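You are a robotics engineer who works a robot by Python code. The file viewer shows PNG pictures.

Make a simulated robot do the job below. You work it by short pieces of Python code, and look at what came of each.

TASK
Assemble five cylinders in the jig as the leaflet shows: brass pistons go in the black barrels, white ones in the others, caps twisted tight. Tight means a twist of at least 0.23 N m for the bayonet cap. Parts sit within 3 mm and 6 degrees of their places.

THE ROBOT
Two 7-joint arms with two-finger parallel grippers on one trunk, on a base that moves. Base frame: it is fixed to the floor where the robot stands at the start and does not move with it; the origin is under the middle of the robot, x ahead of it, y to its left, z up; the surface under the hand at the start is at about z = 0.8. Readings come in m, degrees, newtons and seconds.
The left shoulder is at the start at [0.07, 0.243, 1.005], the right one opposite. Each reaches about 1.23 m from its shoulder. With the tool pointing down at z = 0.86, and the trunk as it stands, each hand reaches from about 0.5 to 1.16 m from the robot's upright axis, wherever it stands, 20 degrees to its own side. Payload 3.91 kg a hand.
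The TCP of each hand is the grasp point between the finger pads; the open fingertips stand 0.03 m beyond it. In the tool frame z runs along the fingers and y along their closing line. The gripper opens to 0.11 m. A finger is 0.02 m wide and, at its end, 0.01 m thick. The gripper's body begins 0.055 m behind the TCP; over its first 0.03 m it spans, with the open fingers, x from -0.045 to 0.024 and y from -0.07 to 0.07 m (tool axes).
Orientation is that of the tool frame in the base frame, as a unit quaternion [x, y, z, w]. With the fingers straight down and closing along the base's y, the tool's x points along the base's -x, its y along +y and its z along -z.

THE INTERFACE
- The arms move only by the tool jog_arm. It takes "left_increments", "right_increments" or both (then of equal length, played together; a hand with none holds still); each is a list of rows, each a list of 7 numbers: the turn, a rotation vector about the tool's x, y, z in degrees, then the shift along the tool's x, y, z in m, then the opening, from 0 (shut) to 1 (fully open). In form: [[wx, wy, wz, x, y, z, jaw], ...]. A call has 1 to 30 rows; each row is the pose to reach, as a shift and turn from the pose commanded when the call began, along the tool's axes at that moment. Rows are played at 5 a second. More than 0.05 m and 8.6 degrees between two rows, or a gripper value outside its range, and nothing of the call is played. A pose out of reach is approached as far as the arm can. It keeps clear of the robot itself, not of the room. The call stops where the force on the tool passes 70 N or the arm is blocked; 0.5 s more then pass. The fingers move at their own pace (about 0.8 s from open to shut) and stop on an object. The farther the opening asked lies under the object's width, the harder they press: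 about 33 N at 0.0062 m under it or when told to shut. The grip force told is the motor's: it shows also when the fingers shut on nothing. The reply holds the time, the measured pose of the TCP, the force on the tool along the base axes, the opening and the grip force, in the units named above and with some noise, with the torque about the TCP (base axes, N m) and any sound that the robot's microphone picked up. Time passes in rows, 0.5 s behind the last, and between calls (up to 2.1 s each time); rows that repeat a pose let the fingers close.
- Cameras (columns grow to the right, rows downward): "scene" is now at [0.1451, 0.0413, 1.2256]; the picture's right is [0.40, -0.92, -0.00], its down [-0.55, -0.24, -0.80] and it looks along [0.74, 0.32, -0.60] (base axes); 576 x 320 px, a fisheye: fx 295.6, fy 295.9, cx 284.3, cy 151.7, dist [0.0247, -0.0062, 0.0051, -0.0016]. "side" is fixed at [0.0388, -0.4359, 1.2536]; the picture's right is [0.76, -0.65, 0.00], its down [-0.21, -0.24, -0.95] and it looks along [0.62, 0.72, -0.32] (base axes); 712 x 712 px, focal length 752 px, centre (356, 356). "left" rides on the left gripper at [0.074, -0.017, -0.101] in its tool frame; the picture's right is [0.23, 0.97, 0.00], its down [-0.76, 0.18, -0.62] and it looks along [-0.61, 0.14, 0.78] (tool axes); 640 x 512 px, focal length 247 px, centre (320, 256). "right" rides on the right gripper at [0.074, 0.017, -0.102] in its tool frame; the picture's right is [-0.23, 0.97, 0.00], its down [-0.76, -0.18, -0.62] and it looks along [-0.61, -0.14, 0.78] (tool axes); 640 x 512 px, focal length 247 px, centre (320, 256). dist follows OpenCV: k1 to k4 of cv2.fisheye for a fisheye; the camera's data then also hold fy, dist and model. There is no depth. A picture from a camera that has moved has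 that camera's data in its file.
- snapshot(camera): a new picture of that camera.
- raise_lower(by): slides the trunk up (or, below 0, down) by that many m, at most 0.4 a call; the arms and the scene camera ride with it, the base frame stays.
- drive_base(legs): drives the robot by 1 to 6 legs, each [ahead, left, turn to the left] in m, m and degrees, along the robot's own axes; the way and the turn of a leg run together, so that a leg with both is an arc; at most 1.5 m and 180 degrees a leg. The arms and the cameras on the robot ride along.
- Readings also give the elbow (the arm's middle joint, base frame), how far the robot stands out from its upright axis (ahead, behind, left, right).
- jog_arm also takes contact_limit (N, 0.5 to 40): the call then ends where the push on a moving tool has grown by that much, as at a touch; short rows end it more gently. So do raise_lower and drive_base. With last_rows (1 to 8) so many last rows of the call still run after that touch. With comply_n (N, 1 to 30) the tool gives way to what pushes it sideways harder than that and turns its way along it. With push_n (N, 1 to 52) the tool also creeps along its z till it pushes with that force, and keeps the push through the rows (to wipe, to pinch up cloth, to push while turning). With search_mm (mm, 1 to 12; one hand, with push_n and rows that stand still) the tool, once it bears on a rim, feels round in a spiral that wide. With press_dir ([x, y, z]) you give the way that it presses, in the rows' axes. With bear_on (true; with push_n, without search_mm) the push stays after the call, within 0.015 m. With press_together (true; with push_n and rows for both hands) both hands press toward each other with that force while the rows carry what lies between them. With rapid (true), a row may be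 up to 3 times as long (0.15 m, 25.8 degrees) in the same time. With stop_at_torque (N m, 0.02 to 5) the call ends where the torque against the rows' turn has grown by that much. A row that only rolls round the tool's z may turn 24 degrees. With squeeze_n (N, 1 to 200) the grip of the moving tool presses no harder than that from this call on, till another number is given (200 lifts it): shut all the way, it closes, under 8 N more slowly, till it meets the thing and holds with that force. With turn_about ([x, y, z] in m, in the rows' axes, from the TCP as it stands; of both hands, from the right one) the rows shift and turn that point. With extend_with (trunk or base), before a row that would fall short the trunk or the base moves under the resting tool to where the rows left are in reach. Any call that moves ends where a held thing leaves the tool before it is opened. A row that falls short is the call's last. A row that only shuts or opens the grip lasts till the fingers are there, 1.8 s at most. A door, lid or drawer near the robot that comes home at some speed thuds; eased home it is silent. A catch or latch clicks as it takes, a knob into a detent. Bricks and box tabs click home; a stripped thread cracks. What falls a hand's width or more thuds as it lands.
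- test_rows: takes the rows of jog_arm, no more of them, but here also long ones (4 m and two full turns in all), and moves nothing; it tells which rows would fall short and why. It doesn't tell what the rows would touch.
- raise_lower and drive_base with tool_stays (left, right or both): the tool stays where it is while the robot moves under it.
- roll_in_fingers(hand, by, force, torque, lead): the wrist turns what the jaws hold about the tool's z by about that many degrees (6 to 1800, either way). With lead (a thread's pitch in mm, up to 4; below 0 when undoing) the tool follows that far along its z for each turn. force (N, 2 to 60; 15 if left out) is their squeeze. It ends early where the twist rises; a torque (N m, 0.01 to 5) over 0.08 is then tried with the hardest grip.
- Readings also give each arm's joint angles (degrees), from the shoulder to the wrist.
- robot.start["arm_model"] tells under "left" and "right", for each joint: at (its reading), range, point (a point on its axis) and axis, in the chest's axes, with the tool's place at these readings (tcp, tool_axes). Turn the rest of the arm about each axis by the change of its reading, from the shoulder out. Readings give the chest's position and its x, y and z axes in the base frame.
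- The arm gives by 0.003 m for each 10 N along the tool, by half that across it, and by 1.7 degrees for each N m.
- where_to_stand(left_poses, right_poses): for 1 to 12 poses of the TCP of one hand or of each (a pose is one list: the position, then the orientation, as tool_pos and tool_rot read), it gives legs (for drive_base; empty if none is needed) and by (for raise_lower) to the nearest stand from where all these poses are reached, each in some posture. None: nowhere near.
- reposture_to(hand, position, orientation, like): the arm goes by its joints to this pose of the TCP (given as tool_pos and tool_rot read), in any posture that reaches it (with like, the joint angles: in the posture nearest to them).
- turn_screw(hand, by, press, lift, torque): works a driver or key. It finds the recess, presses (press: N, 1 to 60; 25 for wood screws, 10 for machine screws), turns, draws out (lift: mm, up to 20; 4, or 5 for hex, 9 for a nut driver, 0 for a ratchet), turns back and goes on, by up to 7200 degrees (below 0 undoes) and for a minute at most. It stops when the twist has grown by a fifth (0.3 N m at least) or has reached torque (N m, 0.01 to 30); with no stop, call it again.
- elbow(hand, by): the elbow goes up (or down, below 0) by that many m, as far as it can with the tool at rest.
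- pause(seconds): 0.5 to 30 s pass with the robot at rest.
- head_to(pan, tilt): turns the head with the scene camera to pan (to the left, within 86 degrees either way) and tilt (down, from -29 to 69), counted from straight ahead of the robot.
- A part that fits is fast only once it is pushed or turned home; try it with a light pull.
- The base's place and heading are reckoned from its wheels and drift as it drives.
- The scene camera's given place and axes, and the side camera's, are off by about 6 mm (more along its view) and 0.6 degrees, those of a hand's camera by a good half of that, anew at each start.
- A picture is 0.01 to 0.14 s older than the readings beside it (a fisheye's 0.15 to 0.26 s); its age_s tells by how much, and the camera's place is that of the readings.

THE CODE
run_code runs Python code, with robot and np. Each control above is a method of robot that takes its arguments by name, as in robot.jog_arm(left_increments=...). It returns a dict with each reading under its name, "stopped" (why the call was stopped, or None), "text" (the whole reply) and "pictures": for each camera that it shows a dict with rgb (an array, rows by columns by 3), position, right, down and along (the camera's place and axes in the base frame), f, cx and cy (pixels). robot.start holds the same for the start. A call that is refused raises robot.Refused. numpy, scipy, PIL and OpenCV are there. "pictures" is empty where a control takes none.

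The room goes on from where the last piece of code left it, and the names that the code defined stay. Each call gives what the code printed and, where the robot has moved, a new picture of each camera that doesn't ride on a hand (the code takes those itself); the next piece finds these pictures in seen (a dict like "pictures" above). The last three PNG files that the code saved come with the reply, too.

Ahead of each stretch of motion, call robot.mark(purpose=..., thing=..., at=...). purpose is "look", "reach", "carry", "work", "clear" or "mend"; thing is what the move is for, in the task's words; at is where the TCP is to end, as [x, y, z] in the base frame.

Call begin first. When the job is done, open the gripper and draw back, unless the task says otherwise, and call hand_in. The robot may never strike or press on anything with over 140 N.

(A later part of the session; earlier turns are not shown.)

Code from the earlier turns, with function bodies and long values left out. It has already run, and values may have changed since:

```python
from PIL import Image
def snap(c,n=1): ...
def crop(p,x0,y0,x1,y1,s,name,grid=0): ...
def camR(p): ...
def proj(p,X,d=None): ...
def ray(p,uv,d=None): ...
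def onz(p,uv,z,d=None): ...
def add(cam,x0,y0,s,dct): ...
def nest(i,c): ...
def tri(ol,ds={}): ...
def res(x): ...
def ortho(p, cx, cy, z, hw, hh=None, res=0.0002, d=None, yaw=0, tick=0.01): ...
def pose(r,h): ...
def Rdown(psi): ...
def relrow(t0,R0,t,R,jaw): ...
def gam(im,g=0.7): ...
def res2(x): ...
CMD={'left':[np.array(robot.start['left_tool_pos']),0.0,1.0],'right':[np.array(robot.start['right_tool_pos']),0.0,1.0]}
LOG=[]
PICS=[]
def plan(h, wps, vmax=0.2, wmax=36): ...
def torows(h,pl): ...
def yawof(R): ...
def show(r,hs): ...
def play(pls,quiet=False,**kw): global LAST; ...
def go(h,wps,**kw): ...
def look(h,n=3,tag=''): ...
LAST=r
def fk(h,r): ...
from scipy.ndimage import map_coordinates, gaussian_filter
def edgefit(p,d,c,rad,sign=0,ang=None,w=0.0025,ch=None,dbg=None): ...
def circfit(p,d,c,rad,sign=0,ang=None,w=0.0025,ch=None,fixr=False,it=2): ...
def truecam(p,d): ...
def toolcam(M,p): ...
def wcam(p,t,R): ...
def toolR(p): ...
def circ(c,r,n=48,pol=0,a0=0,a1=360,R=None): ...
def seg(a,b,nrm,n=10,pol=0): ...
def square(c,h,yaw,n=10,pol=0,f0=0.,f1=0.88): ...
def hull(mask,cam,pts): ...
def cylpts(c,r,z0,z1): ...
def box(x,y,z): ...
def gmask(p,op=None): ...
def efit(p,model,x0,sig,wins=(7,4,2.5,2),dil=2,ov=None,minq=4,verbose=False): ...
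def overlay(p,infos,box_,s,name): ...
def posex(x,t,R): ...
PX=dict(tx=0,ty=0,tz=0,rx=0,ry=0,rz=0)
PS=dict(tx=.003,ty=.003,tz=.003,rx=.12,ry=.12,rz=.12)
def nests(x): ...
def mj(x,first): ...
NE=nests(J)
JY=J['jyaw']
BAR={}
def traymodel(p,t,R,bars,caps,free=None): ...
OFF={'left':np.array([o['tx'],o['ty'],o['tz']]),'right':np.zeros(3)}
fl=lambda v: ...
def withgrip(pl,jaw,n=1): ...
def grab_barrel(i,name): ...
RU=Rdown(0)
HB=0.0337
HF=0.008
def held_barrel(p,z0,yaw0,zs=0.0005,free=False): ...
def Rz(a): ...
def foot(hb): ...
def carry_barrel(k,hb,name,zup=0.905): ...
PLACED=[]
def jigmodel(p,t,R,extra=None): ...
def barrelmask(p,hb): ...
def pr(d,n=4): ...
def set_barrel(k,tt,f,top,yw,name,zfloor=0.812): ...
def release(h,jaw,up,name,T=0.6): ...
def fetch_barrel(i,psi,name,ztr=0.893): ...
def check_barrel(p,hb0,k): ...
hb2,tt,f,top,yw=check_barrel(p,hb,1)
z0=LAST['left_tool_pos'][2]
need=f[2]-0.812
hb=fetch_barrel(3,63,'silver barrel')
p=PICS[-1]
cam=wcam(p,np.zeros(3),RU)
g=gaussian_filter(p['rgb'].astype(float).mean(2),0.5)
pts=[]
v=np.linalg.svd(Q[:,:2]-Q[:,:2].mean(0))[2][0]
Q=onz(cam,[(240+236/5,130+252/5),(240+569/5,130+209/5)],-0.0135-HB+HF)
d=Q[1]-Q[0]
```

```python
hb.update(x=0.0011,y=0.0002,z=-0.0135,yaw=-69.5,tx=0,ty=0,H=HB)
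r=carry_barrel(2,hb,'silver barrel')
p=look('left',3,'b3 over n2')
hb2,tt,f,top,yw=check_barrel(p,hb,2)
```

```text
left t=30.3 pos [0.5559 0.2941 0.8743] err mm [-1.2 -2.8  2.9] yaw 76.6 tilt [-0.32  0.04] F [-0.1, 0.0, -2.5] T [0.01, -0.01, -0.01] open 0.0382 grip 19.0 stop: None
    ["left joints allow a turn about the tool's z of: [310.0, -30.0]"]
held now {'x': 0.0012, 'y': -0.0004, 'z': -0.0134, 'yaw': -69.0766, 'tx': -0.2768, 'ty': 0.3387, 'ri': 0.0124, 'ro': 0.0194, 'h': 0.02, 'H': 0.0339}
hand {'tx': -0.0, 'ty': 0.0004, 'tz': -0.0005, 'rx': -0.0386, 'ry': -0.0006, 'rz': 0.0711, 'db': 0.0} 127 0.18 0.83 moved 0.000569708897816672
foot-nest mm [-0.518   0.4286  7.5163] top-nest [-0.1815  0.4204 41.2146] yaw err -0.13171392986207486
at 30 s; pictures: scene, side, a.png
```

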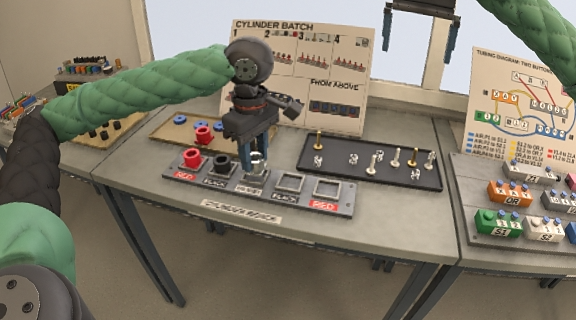

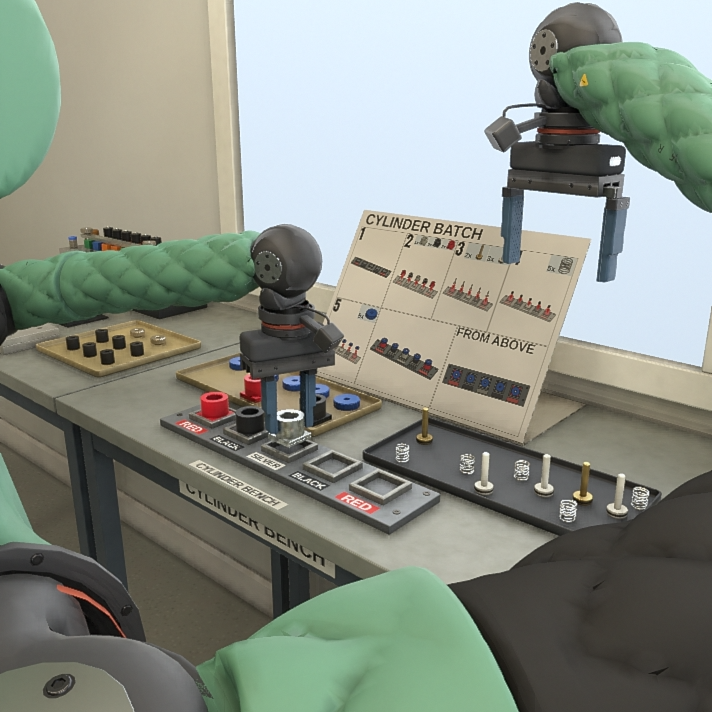

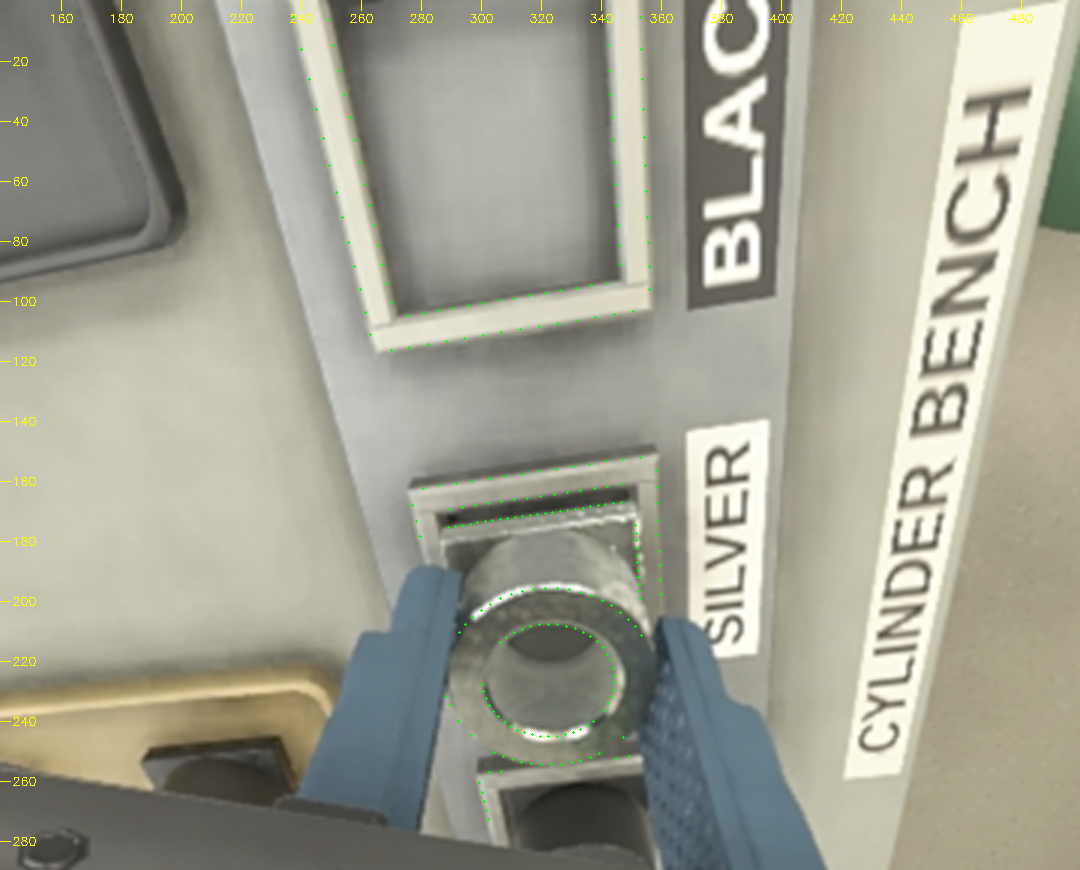

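```python
f=f+[0.0003,0.0001,0]
def seat(k,tt,f,top,yw,name):
    z0=LAST['left_tool_pos'][2]; need=f[2]-0.812
    r=set_barrel(k,tt,f,top,yw,name)
    s=z0-LAST['left_tool_pos'][2]; print('sank',s,'of',need)
    assert s>need-0.002
    PLACED.append(k)
seat(2,tt,f,top,yw,'silver barrel')
OFF['left']=np.array([-0.0020,-0.0020,0.0035])
release('left',0.50,0.026,'silver barrel')
hb=fetch_barrel(4,BAR[4]['yaw']+52,'black barrel')
assert 0.034<LAST['left_opening']<0.04
if abs(hb['yaw']+52)>2: hb['yaw']=-52
r=carry_barrel(3,hb,'black barrel')
p=look('left',3,'b4 over n3')
hb2,tt,f,top,yw=check_barrel(p,hb,3)
```

```text
left t=32.0 pos [0.5559 0.2952 0.8642] err mm [0. 0. 0.] yaw 76.8 tilt [-0.23  0.11] F [0.3, 1.2, -0.1] T [0.04, -0.03, 0.0] open 0.0382 grip 18.8 stop: stopped in row 6 (left hand): the force on the tool changed by as much as was asked; the commanded pose now lies on the row's line, as far along as the tool got
    ["left joints allow a turn about the tool's z of: [310.0, -30.0]", "stopped in row 6 (left hand): the force on the tool changed by as much as was asked; the commanded pose now lies on the row's line, as far along as the tool got"]
sank 0.010099999999999998 of 0.015016268357524343
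Traceback (most recent call last):
  File "code24", line 9, in <module>
    seat(2,tt,f,top,yw,'silver barrel')
    ~~~~^^^^^^^^^^^^^^^^^^^^^^^^^^^^^^^
  File "code24", line 7, in seat
    assert s>need-0.002
           ^^^^^^^^^^^^
AssertionError
at 32 s; pictures: scene, side
```

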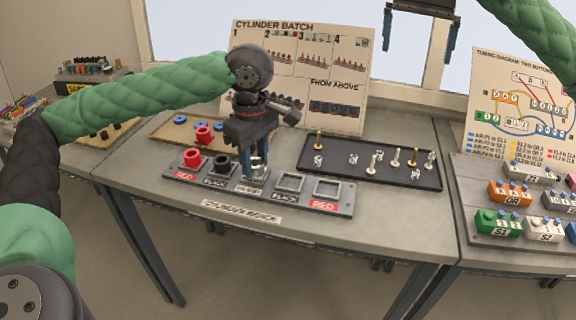

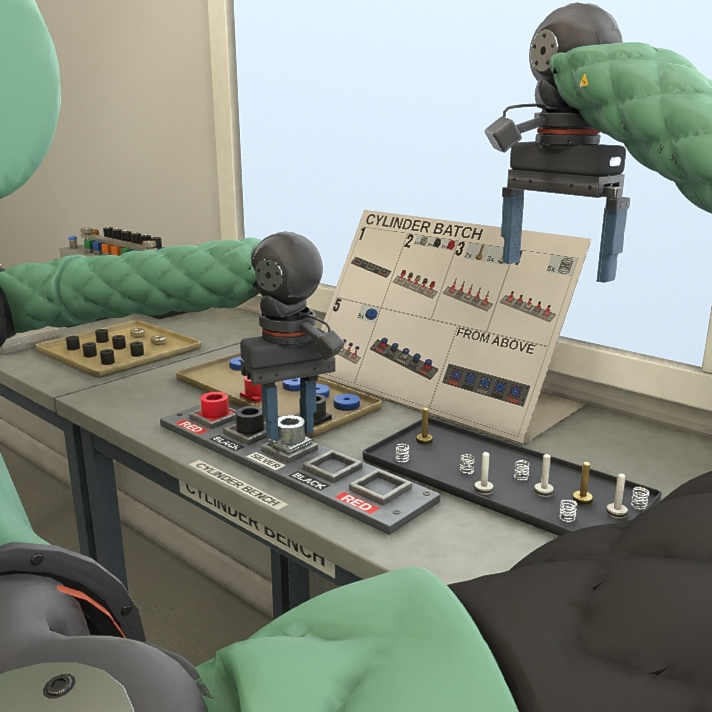

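```python
hov=PICS[-1]['cmd']
e=(0.75*f+0.25*top)[:2]-NE[2][:2]
CMD['left']=[np.r_[hov[0][:2]-e,LAST['left_tool_pos'][2]-0.0029],hov[1]-(yw-JY),0.0]
p=look('left',4,'b3 stopped')
hb3,tt3,f3,top3,yw3=check_barrel(p,hb,2)
print(CMD['left'],tt3)
crop(gam(p['rgb']),250,130,400,280,8,'b.png',10)
ps=snap('side',6); crop(gam(ps['rgb']),250,395,330,475,12,'c.png',10);
```

```text
held now {'x': 0.0006, 'y': 0.0002, 'z': -0.0133, 'yaw': -69.1233, 'tx': -0.1439, 'ty': 1.1784, 'ri': 0.0119, 'ro': 0.0192, 'h': 0.0201, 'H': 0.034}
hand {'tx': 0.0005, 'ty': 0.0008, 'tz': 0.0013, 'rx': -0.0922, 'ry': -0.0122, 'rz': 0.0183, 'db': 0.0} 112 0.13 0.79 moved 0.0005397432273185784
foot-nest mm [ 0.2975  0.8025 -1.3313] top-nest [ 0.5472  0.7178 32.3677] yaw err -0.1437608874334888
[array([0.5573, 0.2964, 0.8613]), np.float64(77.00211494406372), 0.0] [0.5563 0.2953 0.8654]
at 32 s; pictures: a.png, b.png, c.png
```

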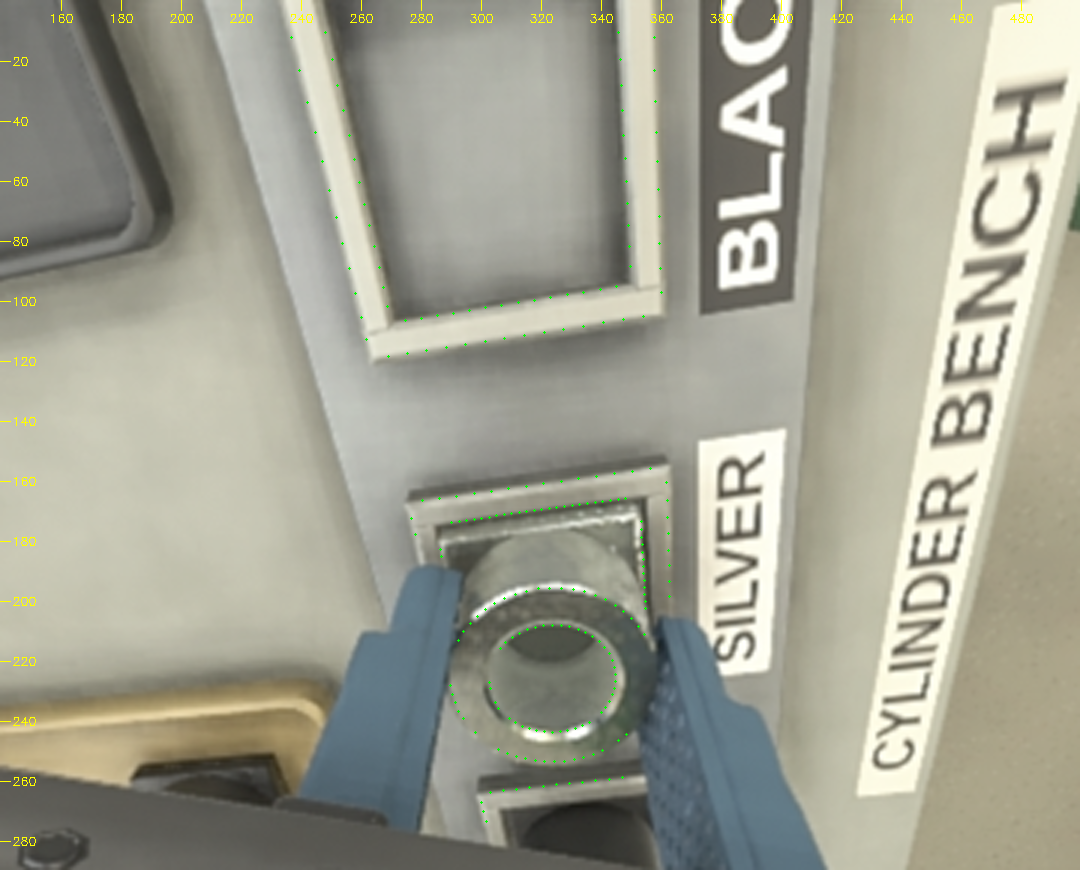

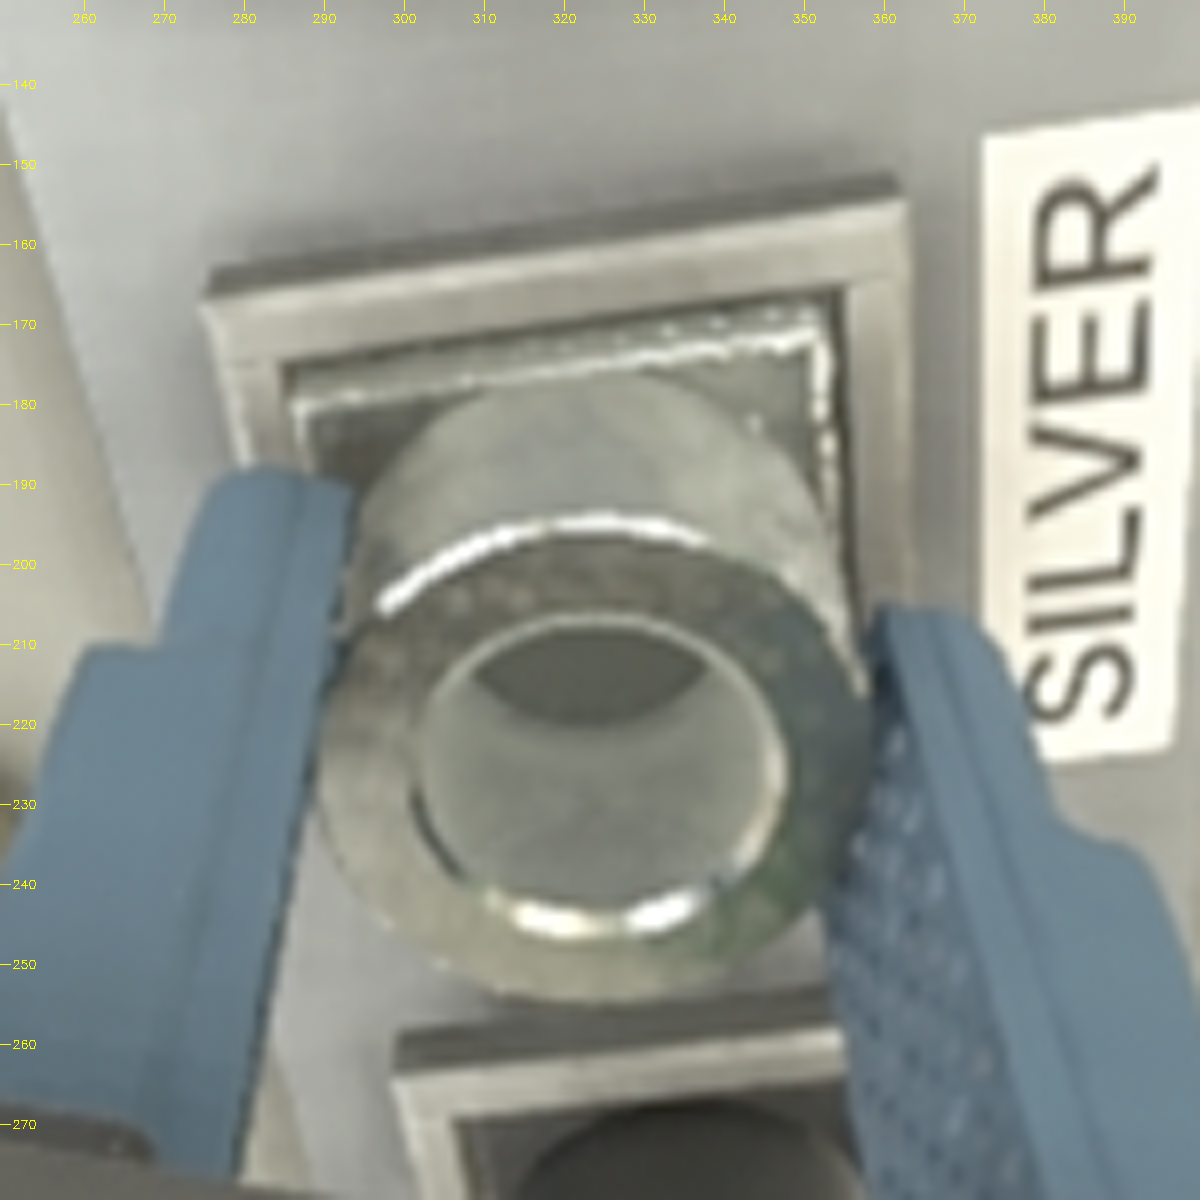

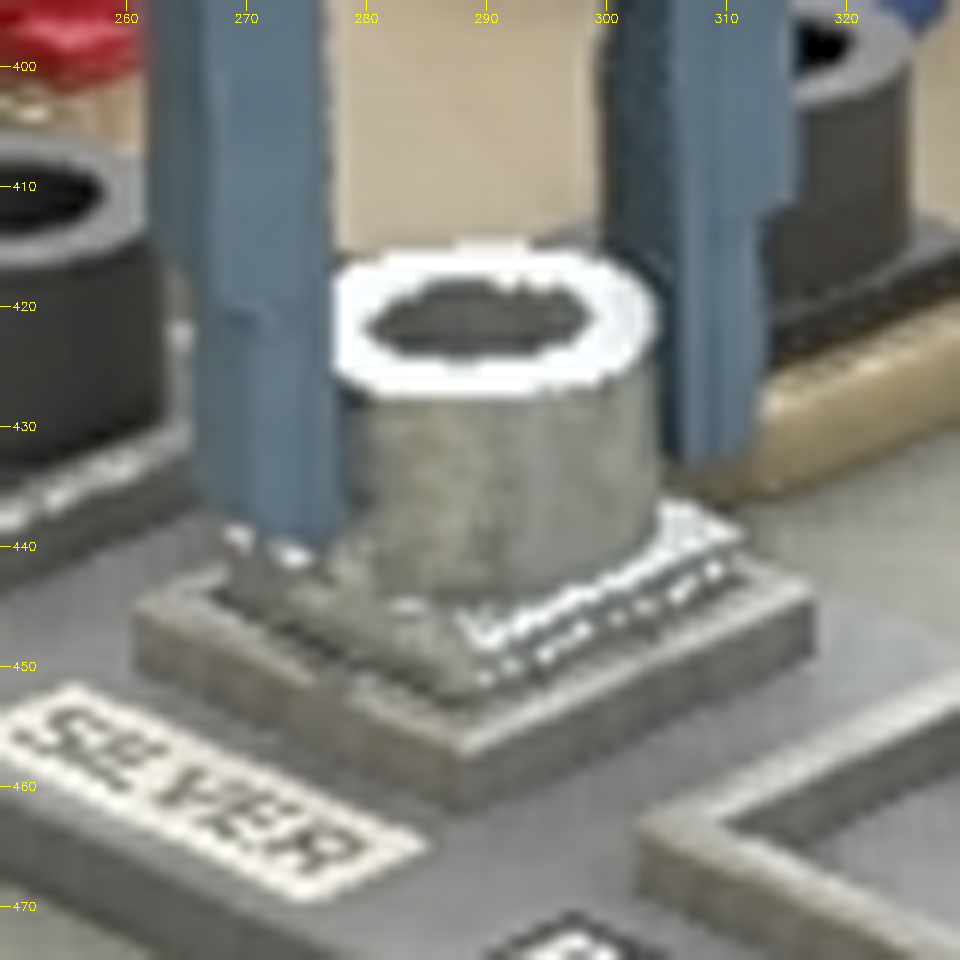

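```python
def pic(tag): return [q for q in PICS if q['tag']==tag][-1]
ims=[]
for tag,k,t_ in (('b1 in n0',0,[0.5358,0.4501,0.8584]),('b0 in n1',1,[0.545,0.371,0.858]),('b3 stopped',2,tt3)):
    q=pic(tag); sv=PLACED[:]; PLACED[:]=[j for j in sv if j<k]
    hq=dict(x=.001,y=0,z=-.013,yaw=JY-q['cmd'][1])
    o,i1=efit(q,jigmodel(q,np.array(t_),toolR(q),barrelmask(q,hq)),dict(PX,db=0),dict(PS,db=.0001)); PLACED[:]=sv
    tq,Rq=posex(o,np.array(t_),toolR(q)); print(tag,tq,tq-NE[k],q['rd']['left_tool_pos'],q['cmd'][0],pr(o))
    c=wcam(q,tq,Rq); ims.append(np.vstack([ortho(dict(c,rgb=gam(q['rgb'])),*NE[k],0.032,res=0.000125,yaw=JY),ortho(dict(c,rgb=gam(q['rgb'])),*NE[k][:2],tq[2]-0.013,0.032,res=0.000125,yaw=JY)]))
Image.fromarray(np.hstack(ims)).save('a.png')
```

```text
b1 in n0 [0.5357 0.4499 0.8584] [ 0.0001 -0.0006  0.0389] [0.5362, 0.4501, 0.8571] [0.5365 0.452  0.853 ] {'tx': -0.0001, 'ty': -0.0002, 'tz': -0.0, 'rx': -0.0113, 'ry': 0.0237, 'rz': -0.0535, 'db': 0.0001}
b0 in n1 [0.5446 0.3718 0.8578] [-0.0011 -0.0014  0.0383] [0.545, 0.3719, 0.8575] [0.546  0.3735 0.854 ] {'tx': -0.0004, 'ty': 0.0008, 'tz': -0.0002, 'rx': -0.0695, 'ry': 0.0203, 'rz': -0.0185, 'db': 0.0001}
b3 stopped [0.5563 0.2953 0.8654] [ 0.0006 -0.0004  0.0459] [0.5559, 0.2952, 0.8642] [0.5573 0.2964 0.8613] {'tx': 0.0, 'ty': -0.0, 'tz': 0.0, 'rx': -0.0929, 'ry': -0.0113, 'rz': 0.0172, 'db': 0.0}
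at 32 s; pictures: a.png
```

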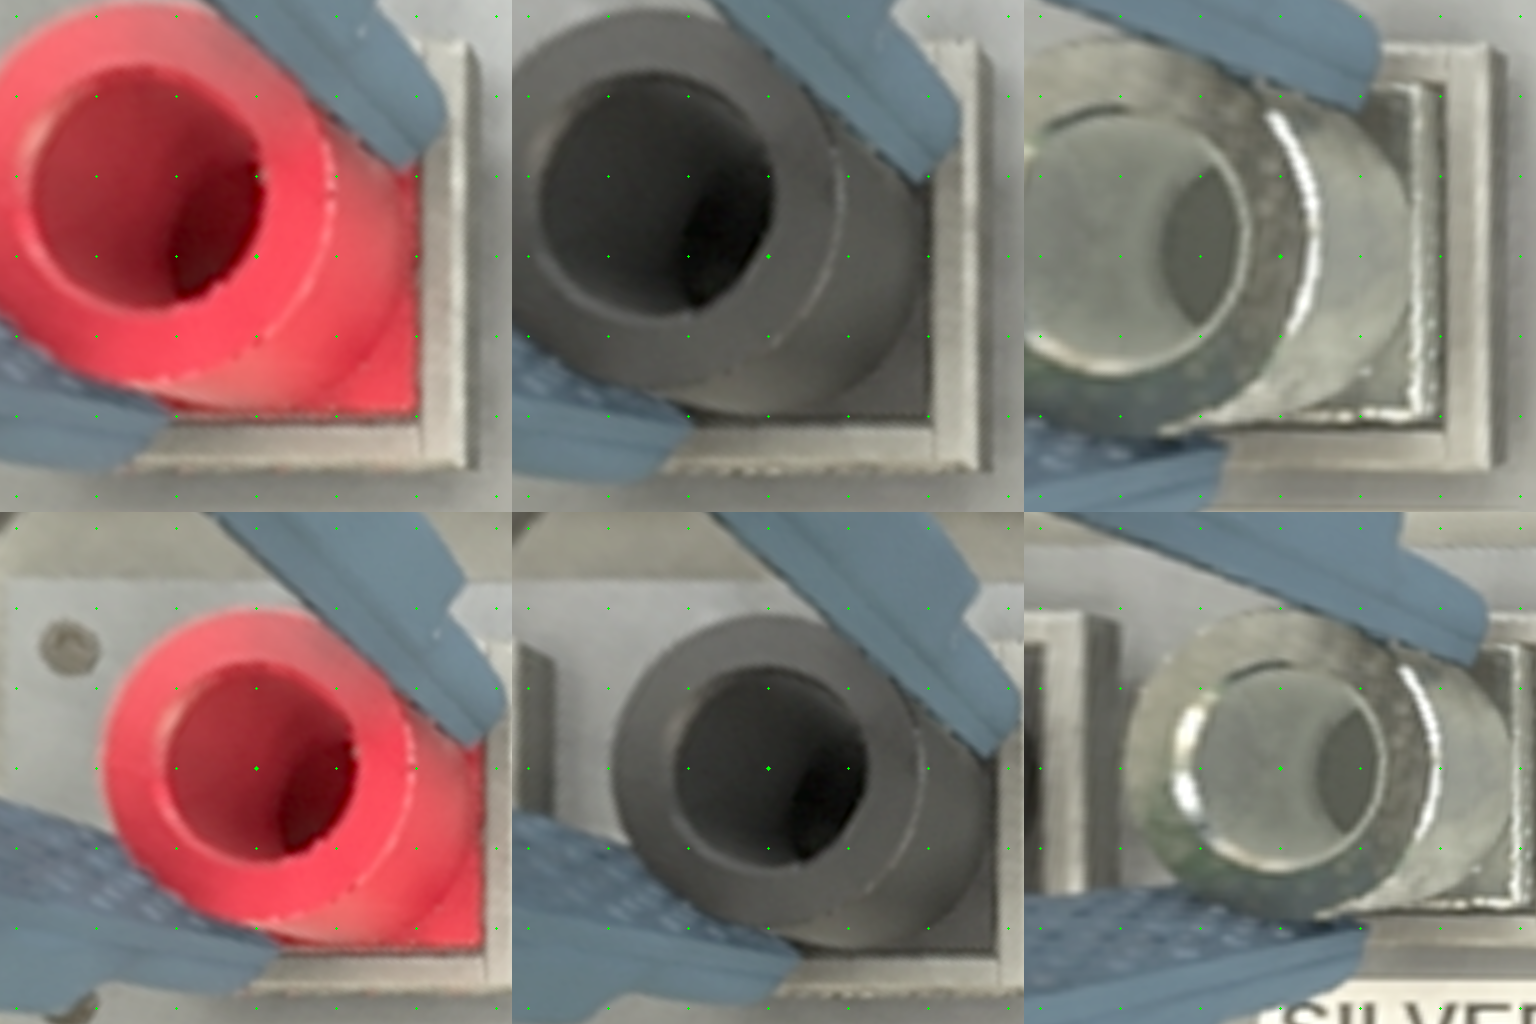

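```python
c=CMD['left'][0].copy(); z0=LAST['left_tool_pos'][2]
robot.mark(purpose='carry',thing='silver barrel',at=fl(c-[0,0,0.007]))
r=go('left',[dict(p=c-[0,0,0.0073],T=0.8)],contact_limit=10)
print('sank',z0-LAST['left_tool_pos'][2])
p=look('left',3,'b3 in n2'); crop(gam(p['rgb']),250,130,400,280,6,'b.png',10);
```

```text
left t=33.0 pos [0.5565 0.2949 0.8587] err mm [-0.8 -1.5  4.7] yaw 76.7 tilt [-0.52  0.47] F [1.3, 5.8, 0.9] T [0.17, 0.02, -0.03] open 0.0382 grip 19.3 stop: None
    ["left joints allow a turn about the tool's z of: [310.0, -30.0]"]
sank 0.005499999999999949
at 33 s; pictures: scene, side, b.png
```

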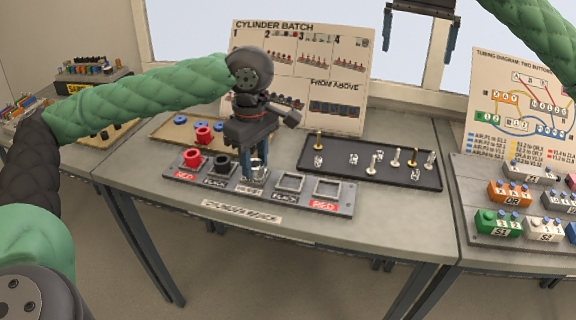

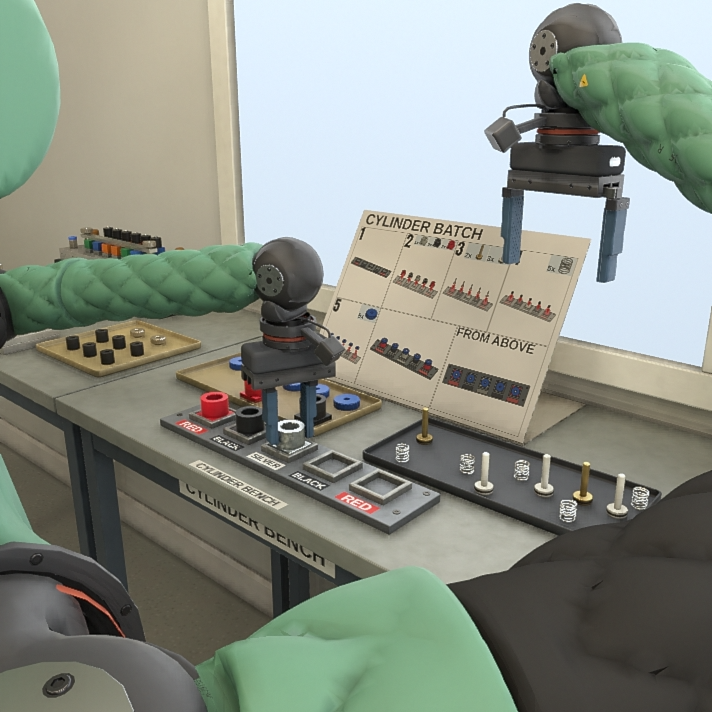

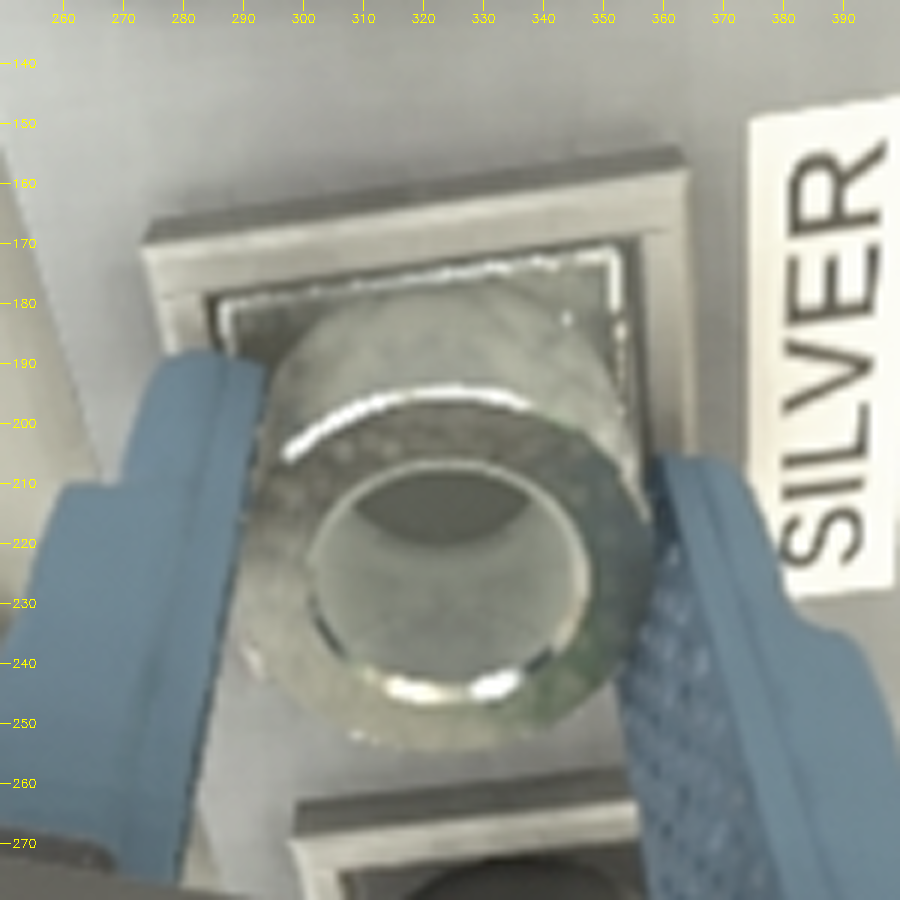

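```python
def play(pls,quiet=False,**kw):
    global LAST
    N=max(len(p) for p in pls.values())
    pls={h:np.vstack([p]+[p[-1:]]*(N-len(p))) for h,p in pls.items()}
    assert N<=30,N
    err={h:np.array(LAST[h+'_tool_pos'])-CMD[h][0] for h in pls}
    r=robot.jog_arm(**{h+'_increments':torows(h,p) for h,p in pls.items()},**kw)
    for h,p in pls.items():
        if r['stopped']:
            t,R=pose(r,h); t=t-err[h]
            pp=np.vstack([np.r_[CMD[h][0],CMD[h][1],CMD[h][2]],p]); s=np.linspace(0,len(pp)-1,400)
            dense=np.array([np.interp(s,np.arange(len(pp)),pp[:,k]) for k in range(5)]).T
            j=np.argmin(np.linalg.norm(dense[:,:3]-t,axis=1)+0.001*np.abs((dense[:,3]-yawof(R)+180)%360-180))
            CMD[h]=[dense[j,:3].copy(),dense[j,3],p[min(int(s[j]),len(p)-1)][4]]
        else: CMD[h]=[p[-1][:3].copy(),p[-1][3],p[-1][4]]
    LAST=r; LOG.append(r)
    if not quiet: show(r,pls)
    return r
def show(r,hs):
    for h in hs:
        t,R=pose(r,h)
        print(h,'t=%.1f'%r['time_s'],'pos',t,'err mm',np.round((t-CMD[h][0])*1000,1),'yaw %.1f'%yawof(R),'tilt',np.round(np.degrees(R[:2,2]),2),'F',r[h+'_ft_force'],'T',r[h+'_wrist_torque'],'open',r[h+'_opening'],'grip',r[h+'_gripper_force'])
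    ex=[l for l in r['text'].split('\n') if l.split(':')[0] not in robot.start and 'joints allow' not in l]
    if ex: print('   ',ex)
PLACED.append(2)
r=release('left',0.50,0.026,'silver barrel'); show(r,['left'])
p=look('left',3,'n2 released')
ZT=0.8457
def loc(p,t=None,extra=None):
    h=p['cam']; t=p['cmd'][0]+OFF[h] if t is None else t
    o,i1=efit(p,jigmodel(p,t,toolR(p),extra),dict(PX,db=0),dict(PS,db=.0001),wins=(7,4,2.5,2))
    tt,RR=posex(o,t,toolR(p)); print('loc',pr(o),i1['n'],round(i1['med'],2),round(i1['inl'],2)); return tt,RR,i1
tt,RR,i1=loc(p); c=wcam(p,tt,RR); print('OFF',tt-CMD['left'][0])
c['rgb']=gam(p['rgb'])
Image.fromarray(np.vstack([np.hstack([ortho(c,*NE[k],0.032,res=0.000125,yaw=JY) for k in (1,2,3)]),np.hstack([ortho(c,*NE[k][:2],ZT,0.032,res=0.000125,yaw=JY) for k in (0,1,2)])])).save('a.png')
```

```text
left t=34.9 pos [0.5571 0.2941 0.883 ] err mm [-0.2 -2.3  3. ] yaw 76.8 tilt [0. 0.] F [0.1, -0.4, 0.2] T [0.0, 0.0, 0.04] open 0.0548 grip 0.2
loc {'tx': 0.0006, 'ty': 0.0002, 'tz': 0.001, 'rx': -0.0565, 'ry': -0.0089, 'rz': -0.0515, 'db': 0.0} 149 0.2 0.82
OFF [-0.001  -0.0016  0.0038]
at 35 s; pictures: scene, side, a.png
```

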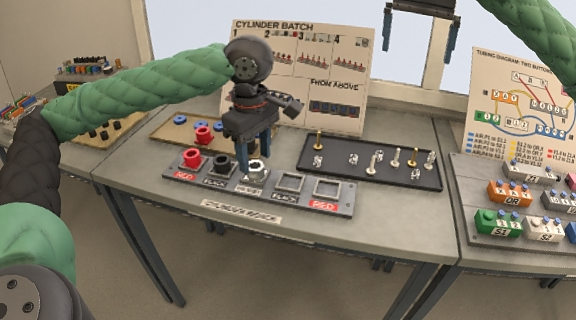

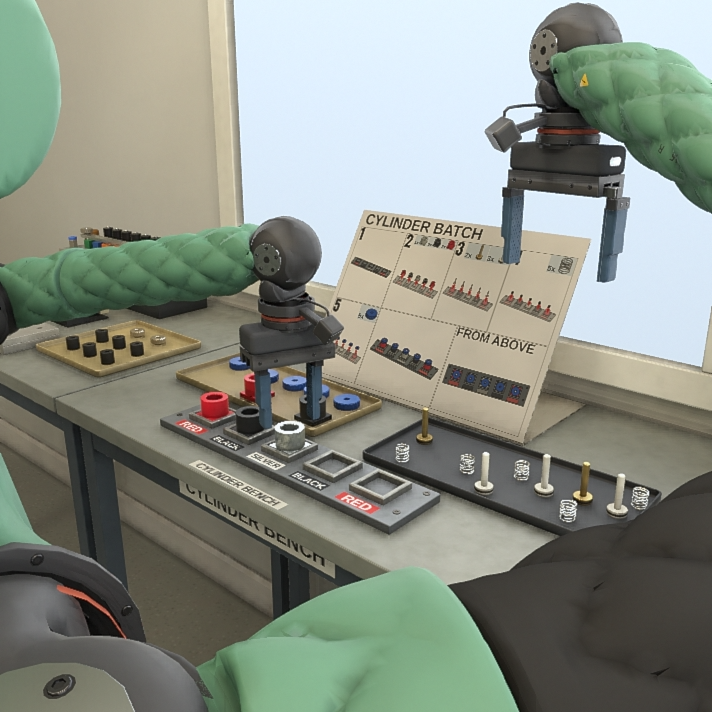

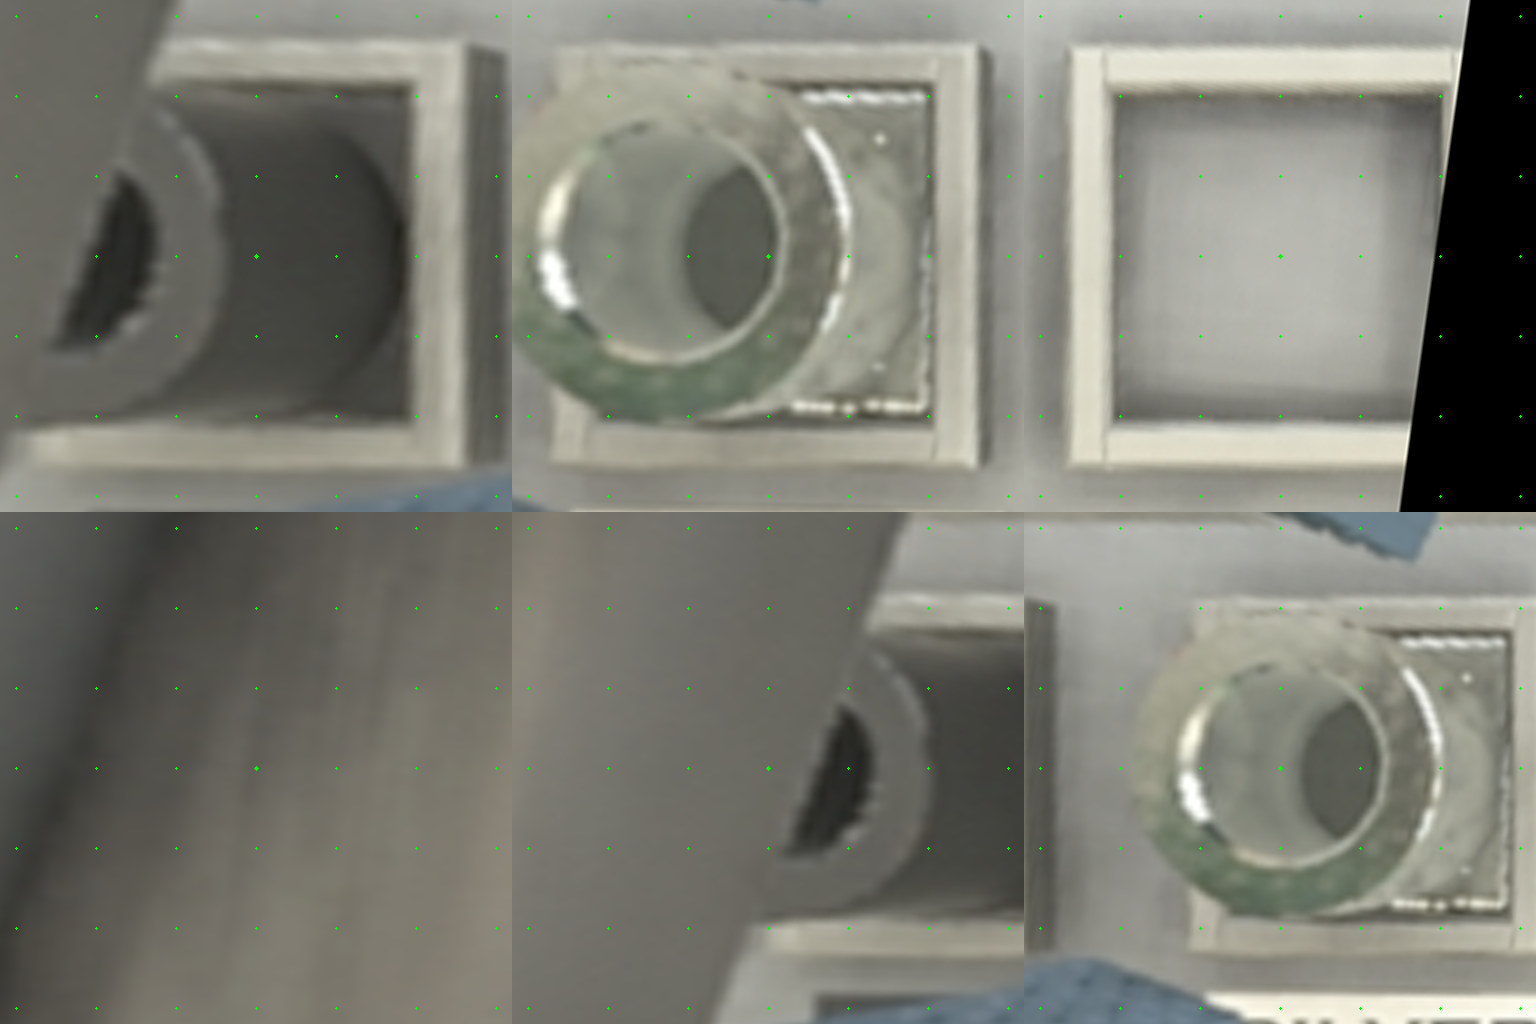

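```python
OFF['left']=np.array([-0.0020,-0.0022,0.0035])
hb=fetch_barrel(4,BAR[4]['yaw']+52,'black barrel')
assert 0.034<LAST['left_opening']<0.04
if abs(hb['yaw']+52)>2: hb['yaw']=-52
hb['ty']*=0.3; hb['tx']*=0.5
r=carry_barrel(3,hb,'black barrel')
p=look('left',3,'b4 over n3')
hb2,tt,f,top,yw=check_barrel(p,hb,3)
```

```text
left t=38.8 pos [0.6507 0.3685 0.8491] err mm [-1.3 -2.6  3.6] yaw 58.6 tilt [-0.3  -0.17] F [-0.7, 0.1, -0.2] T [0.01, 0.0, -0.05] open 0.0379 grip 18.8
held {'x': 0.0005, 'y': 0.0001, 'z': -0.0141, 'yaw': -52.9245, 'tx': 0.3067, 'ty': -0.6577, 'ri': 0.0121, 'ro': 0.0197, 'h': 0.0199, 'H': 0.0335} 130 0.08 0.88 expected yaw -52.0
left t=41.9 pos [0.5671 0.2181 0.8758] err mm [-0.4 -1.9  4.2] yaw 60.0 tilt [ 0.06 -0.1 ] F [-0.2, 0.0, 0.2] T [-0.01, -0.01, 0.0] open 0.0379 grip 19.0
held now {'x': 0.0004, 'y': 0.0, 'z': -0.0139, 'yaw': -61.1793, 'tx': 0.1166, 'ty': 0.2201, 'ri': 0.0121, 'ro': 0.0198, 'h': 0.0201, 'H': 0.0338}
hand {'tx': 0.001, 'ty': -0.0001, 'tz': 0.0017, 'rx': -0.043, 'ry': 0.0144, 'rz': -0.0678, 'db': 0.0001} 155 0.21 0.85 moved 0.00014015802649716306
foot-nest mm [ 0.787  -0.269   9.7234] top-nest [ 0.9364 -0.2651 43.1986] yaw err -0.43001523132748254
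at 42 s; pictures: scene, side, b.png, a.png
```

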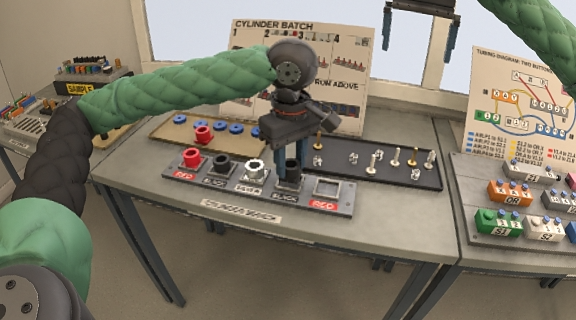

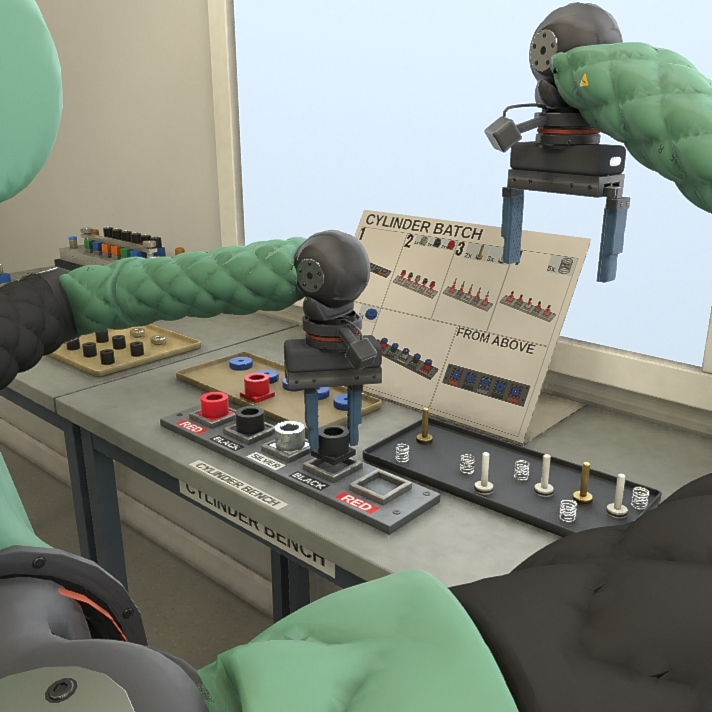

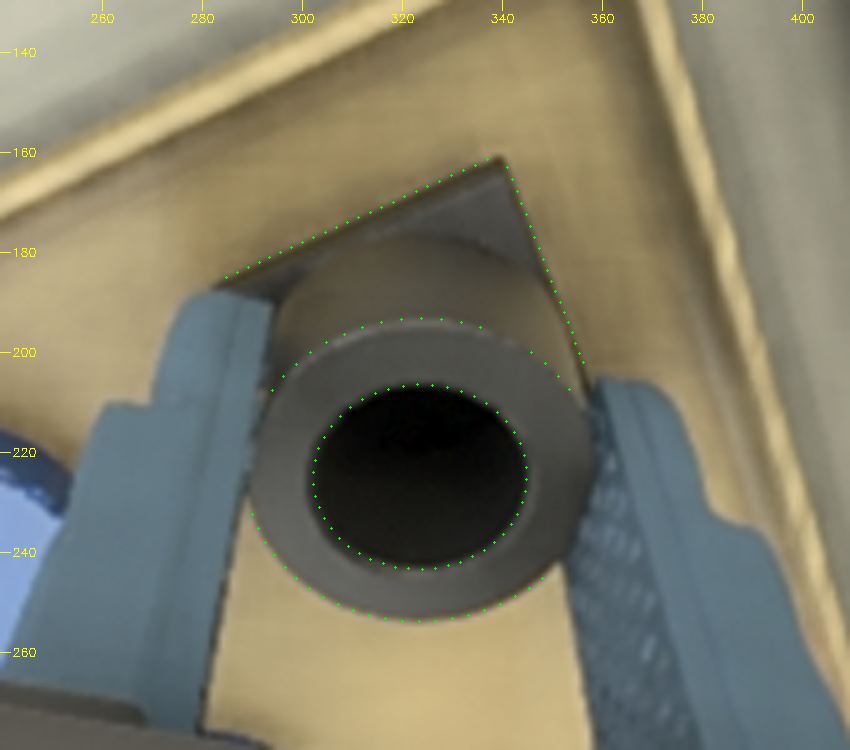

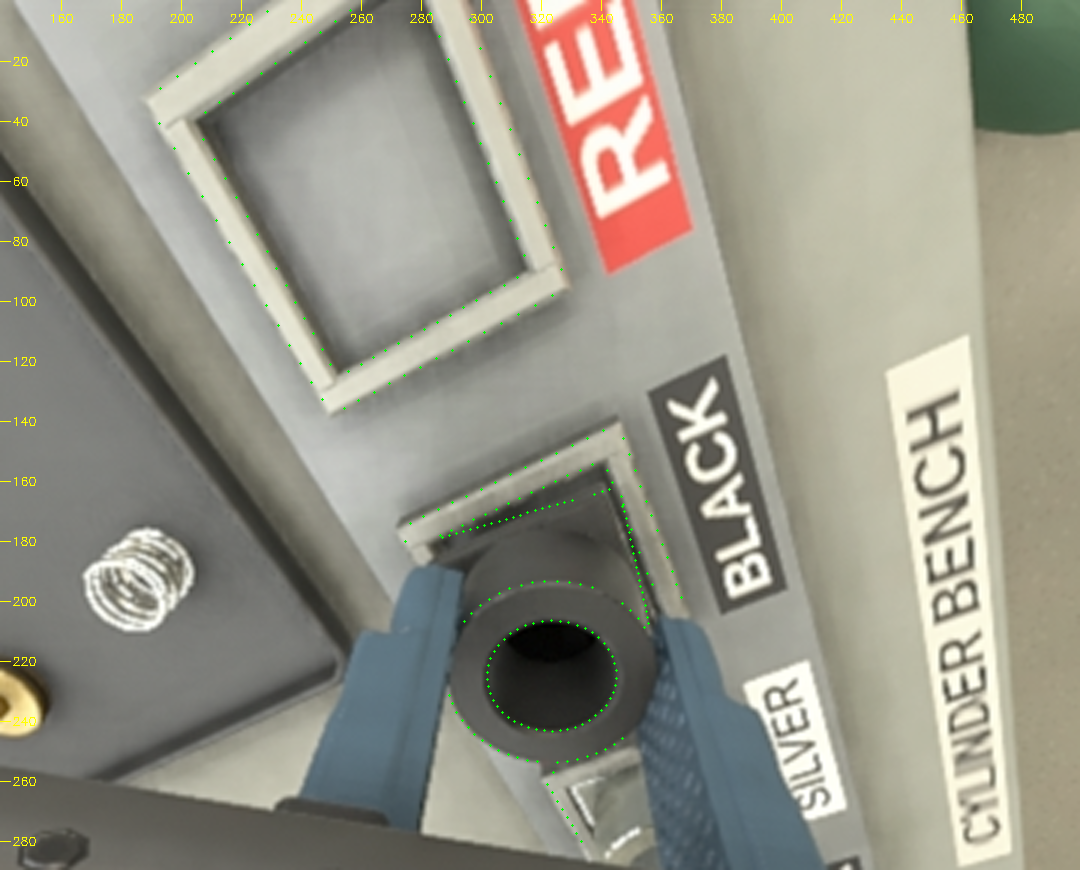

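```python
bias=np.array([0.0001,0.0007,0])
seat(3,tt,f-bias,top-bias,yw+0.3,'black barrel')
OFF['left']=np.array([-0.0018,-0.0022,0.0033])
release('left',0.50,0.026,'black barrel')
hb=fetch_barrel(2,BAR[2]['yaw']+48,'red barrel',ztr=0.896)
assert 0.034<LAST['left_opening']<0.04
if abs(hb['yaw']+48)>2: hb['yaw']=-48
hb['yaw']=0.6*hb['yaw']+0.4*-48
hb['ty']*=0.3; hb['tx']*=0.5
OFF['left']=np.array([-0.0012,-0.0025,0.0053])
r=carry_barrel(4,hb,'red barrel',zup=0.908)
p=look('left',3,'b2 over n4')
hb2,tt,f,top,yw=check_barrel(p,hb,4)
```

```text
left t=43.5 pos [0.5652 0.2193 0.8594] err mm [-1.6 -1.6  6.2] yaw 60.5 tilt [-0.14 -0.21] F [1.2, -0.4, 0.1] T [-0.01, -0.03, -0.02] open 0.0379 grip 19.1
sank 0.01639999999999997 of 0.017223405358032795
left t=49.7 pos [0.6388 0.4961 0.8502] err mm [-0.6 -2.2  4.5] yaw 52.6 tilt [-0.15 -0.2 ] F [-0.8, 0.1, -0.5] T [-0.02, 0.03, 0.0] open 0.0369 grip 19.6
held {'x': 0.0005, 'y': 0.0001, 'z': -0.0147, 'yaw': -47.008, 'tx': 0.2281, 'ty': -0.6655, 'ri': 0.012, 'ro': 0.0197, 'h': 0.0199, 'H': 0.0335} 130 0.14 0.85 expected yaw -48.0
left t=54.1 pos [0.5749 0.1406 0.8728] err mm [-1.8 -2.4  2.5] yaw 54.7 tilt [-0.11  0.2 ] F [-0.6, 0.0, 0.4] T [-0.01, -0.01, -0.01] open 0.0369 grip 19.2
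held now {'x': 0.0005, 'y': 0.0001, 'z': -0.0146, 'yaw': -46.8479, 'tx': 0.1775, 'ty': 0.0109, 'ri': 0.012, 'ro': 0.0199, 'h': 0.02, 'H': 0.0337}
hand {'tx': -0.0012, 'ty': 0.0007, 'tz': -0.0025, 'rx': 0.004, 'ry': 0.0096, 'rz': 0.0409, 'db': 0.0001} 56 0.13 0.96 moved 4.885328574325822e-05
foot-nest mm [-1.515   0.7364  5.5231] top-nest [-1.3087  0.5724 38.986 ] yaw err -0.01945025538707945
at 54 s; pictures: scene, side, b.png, a.png
```

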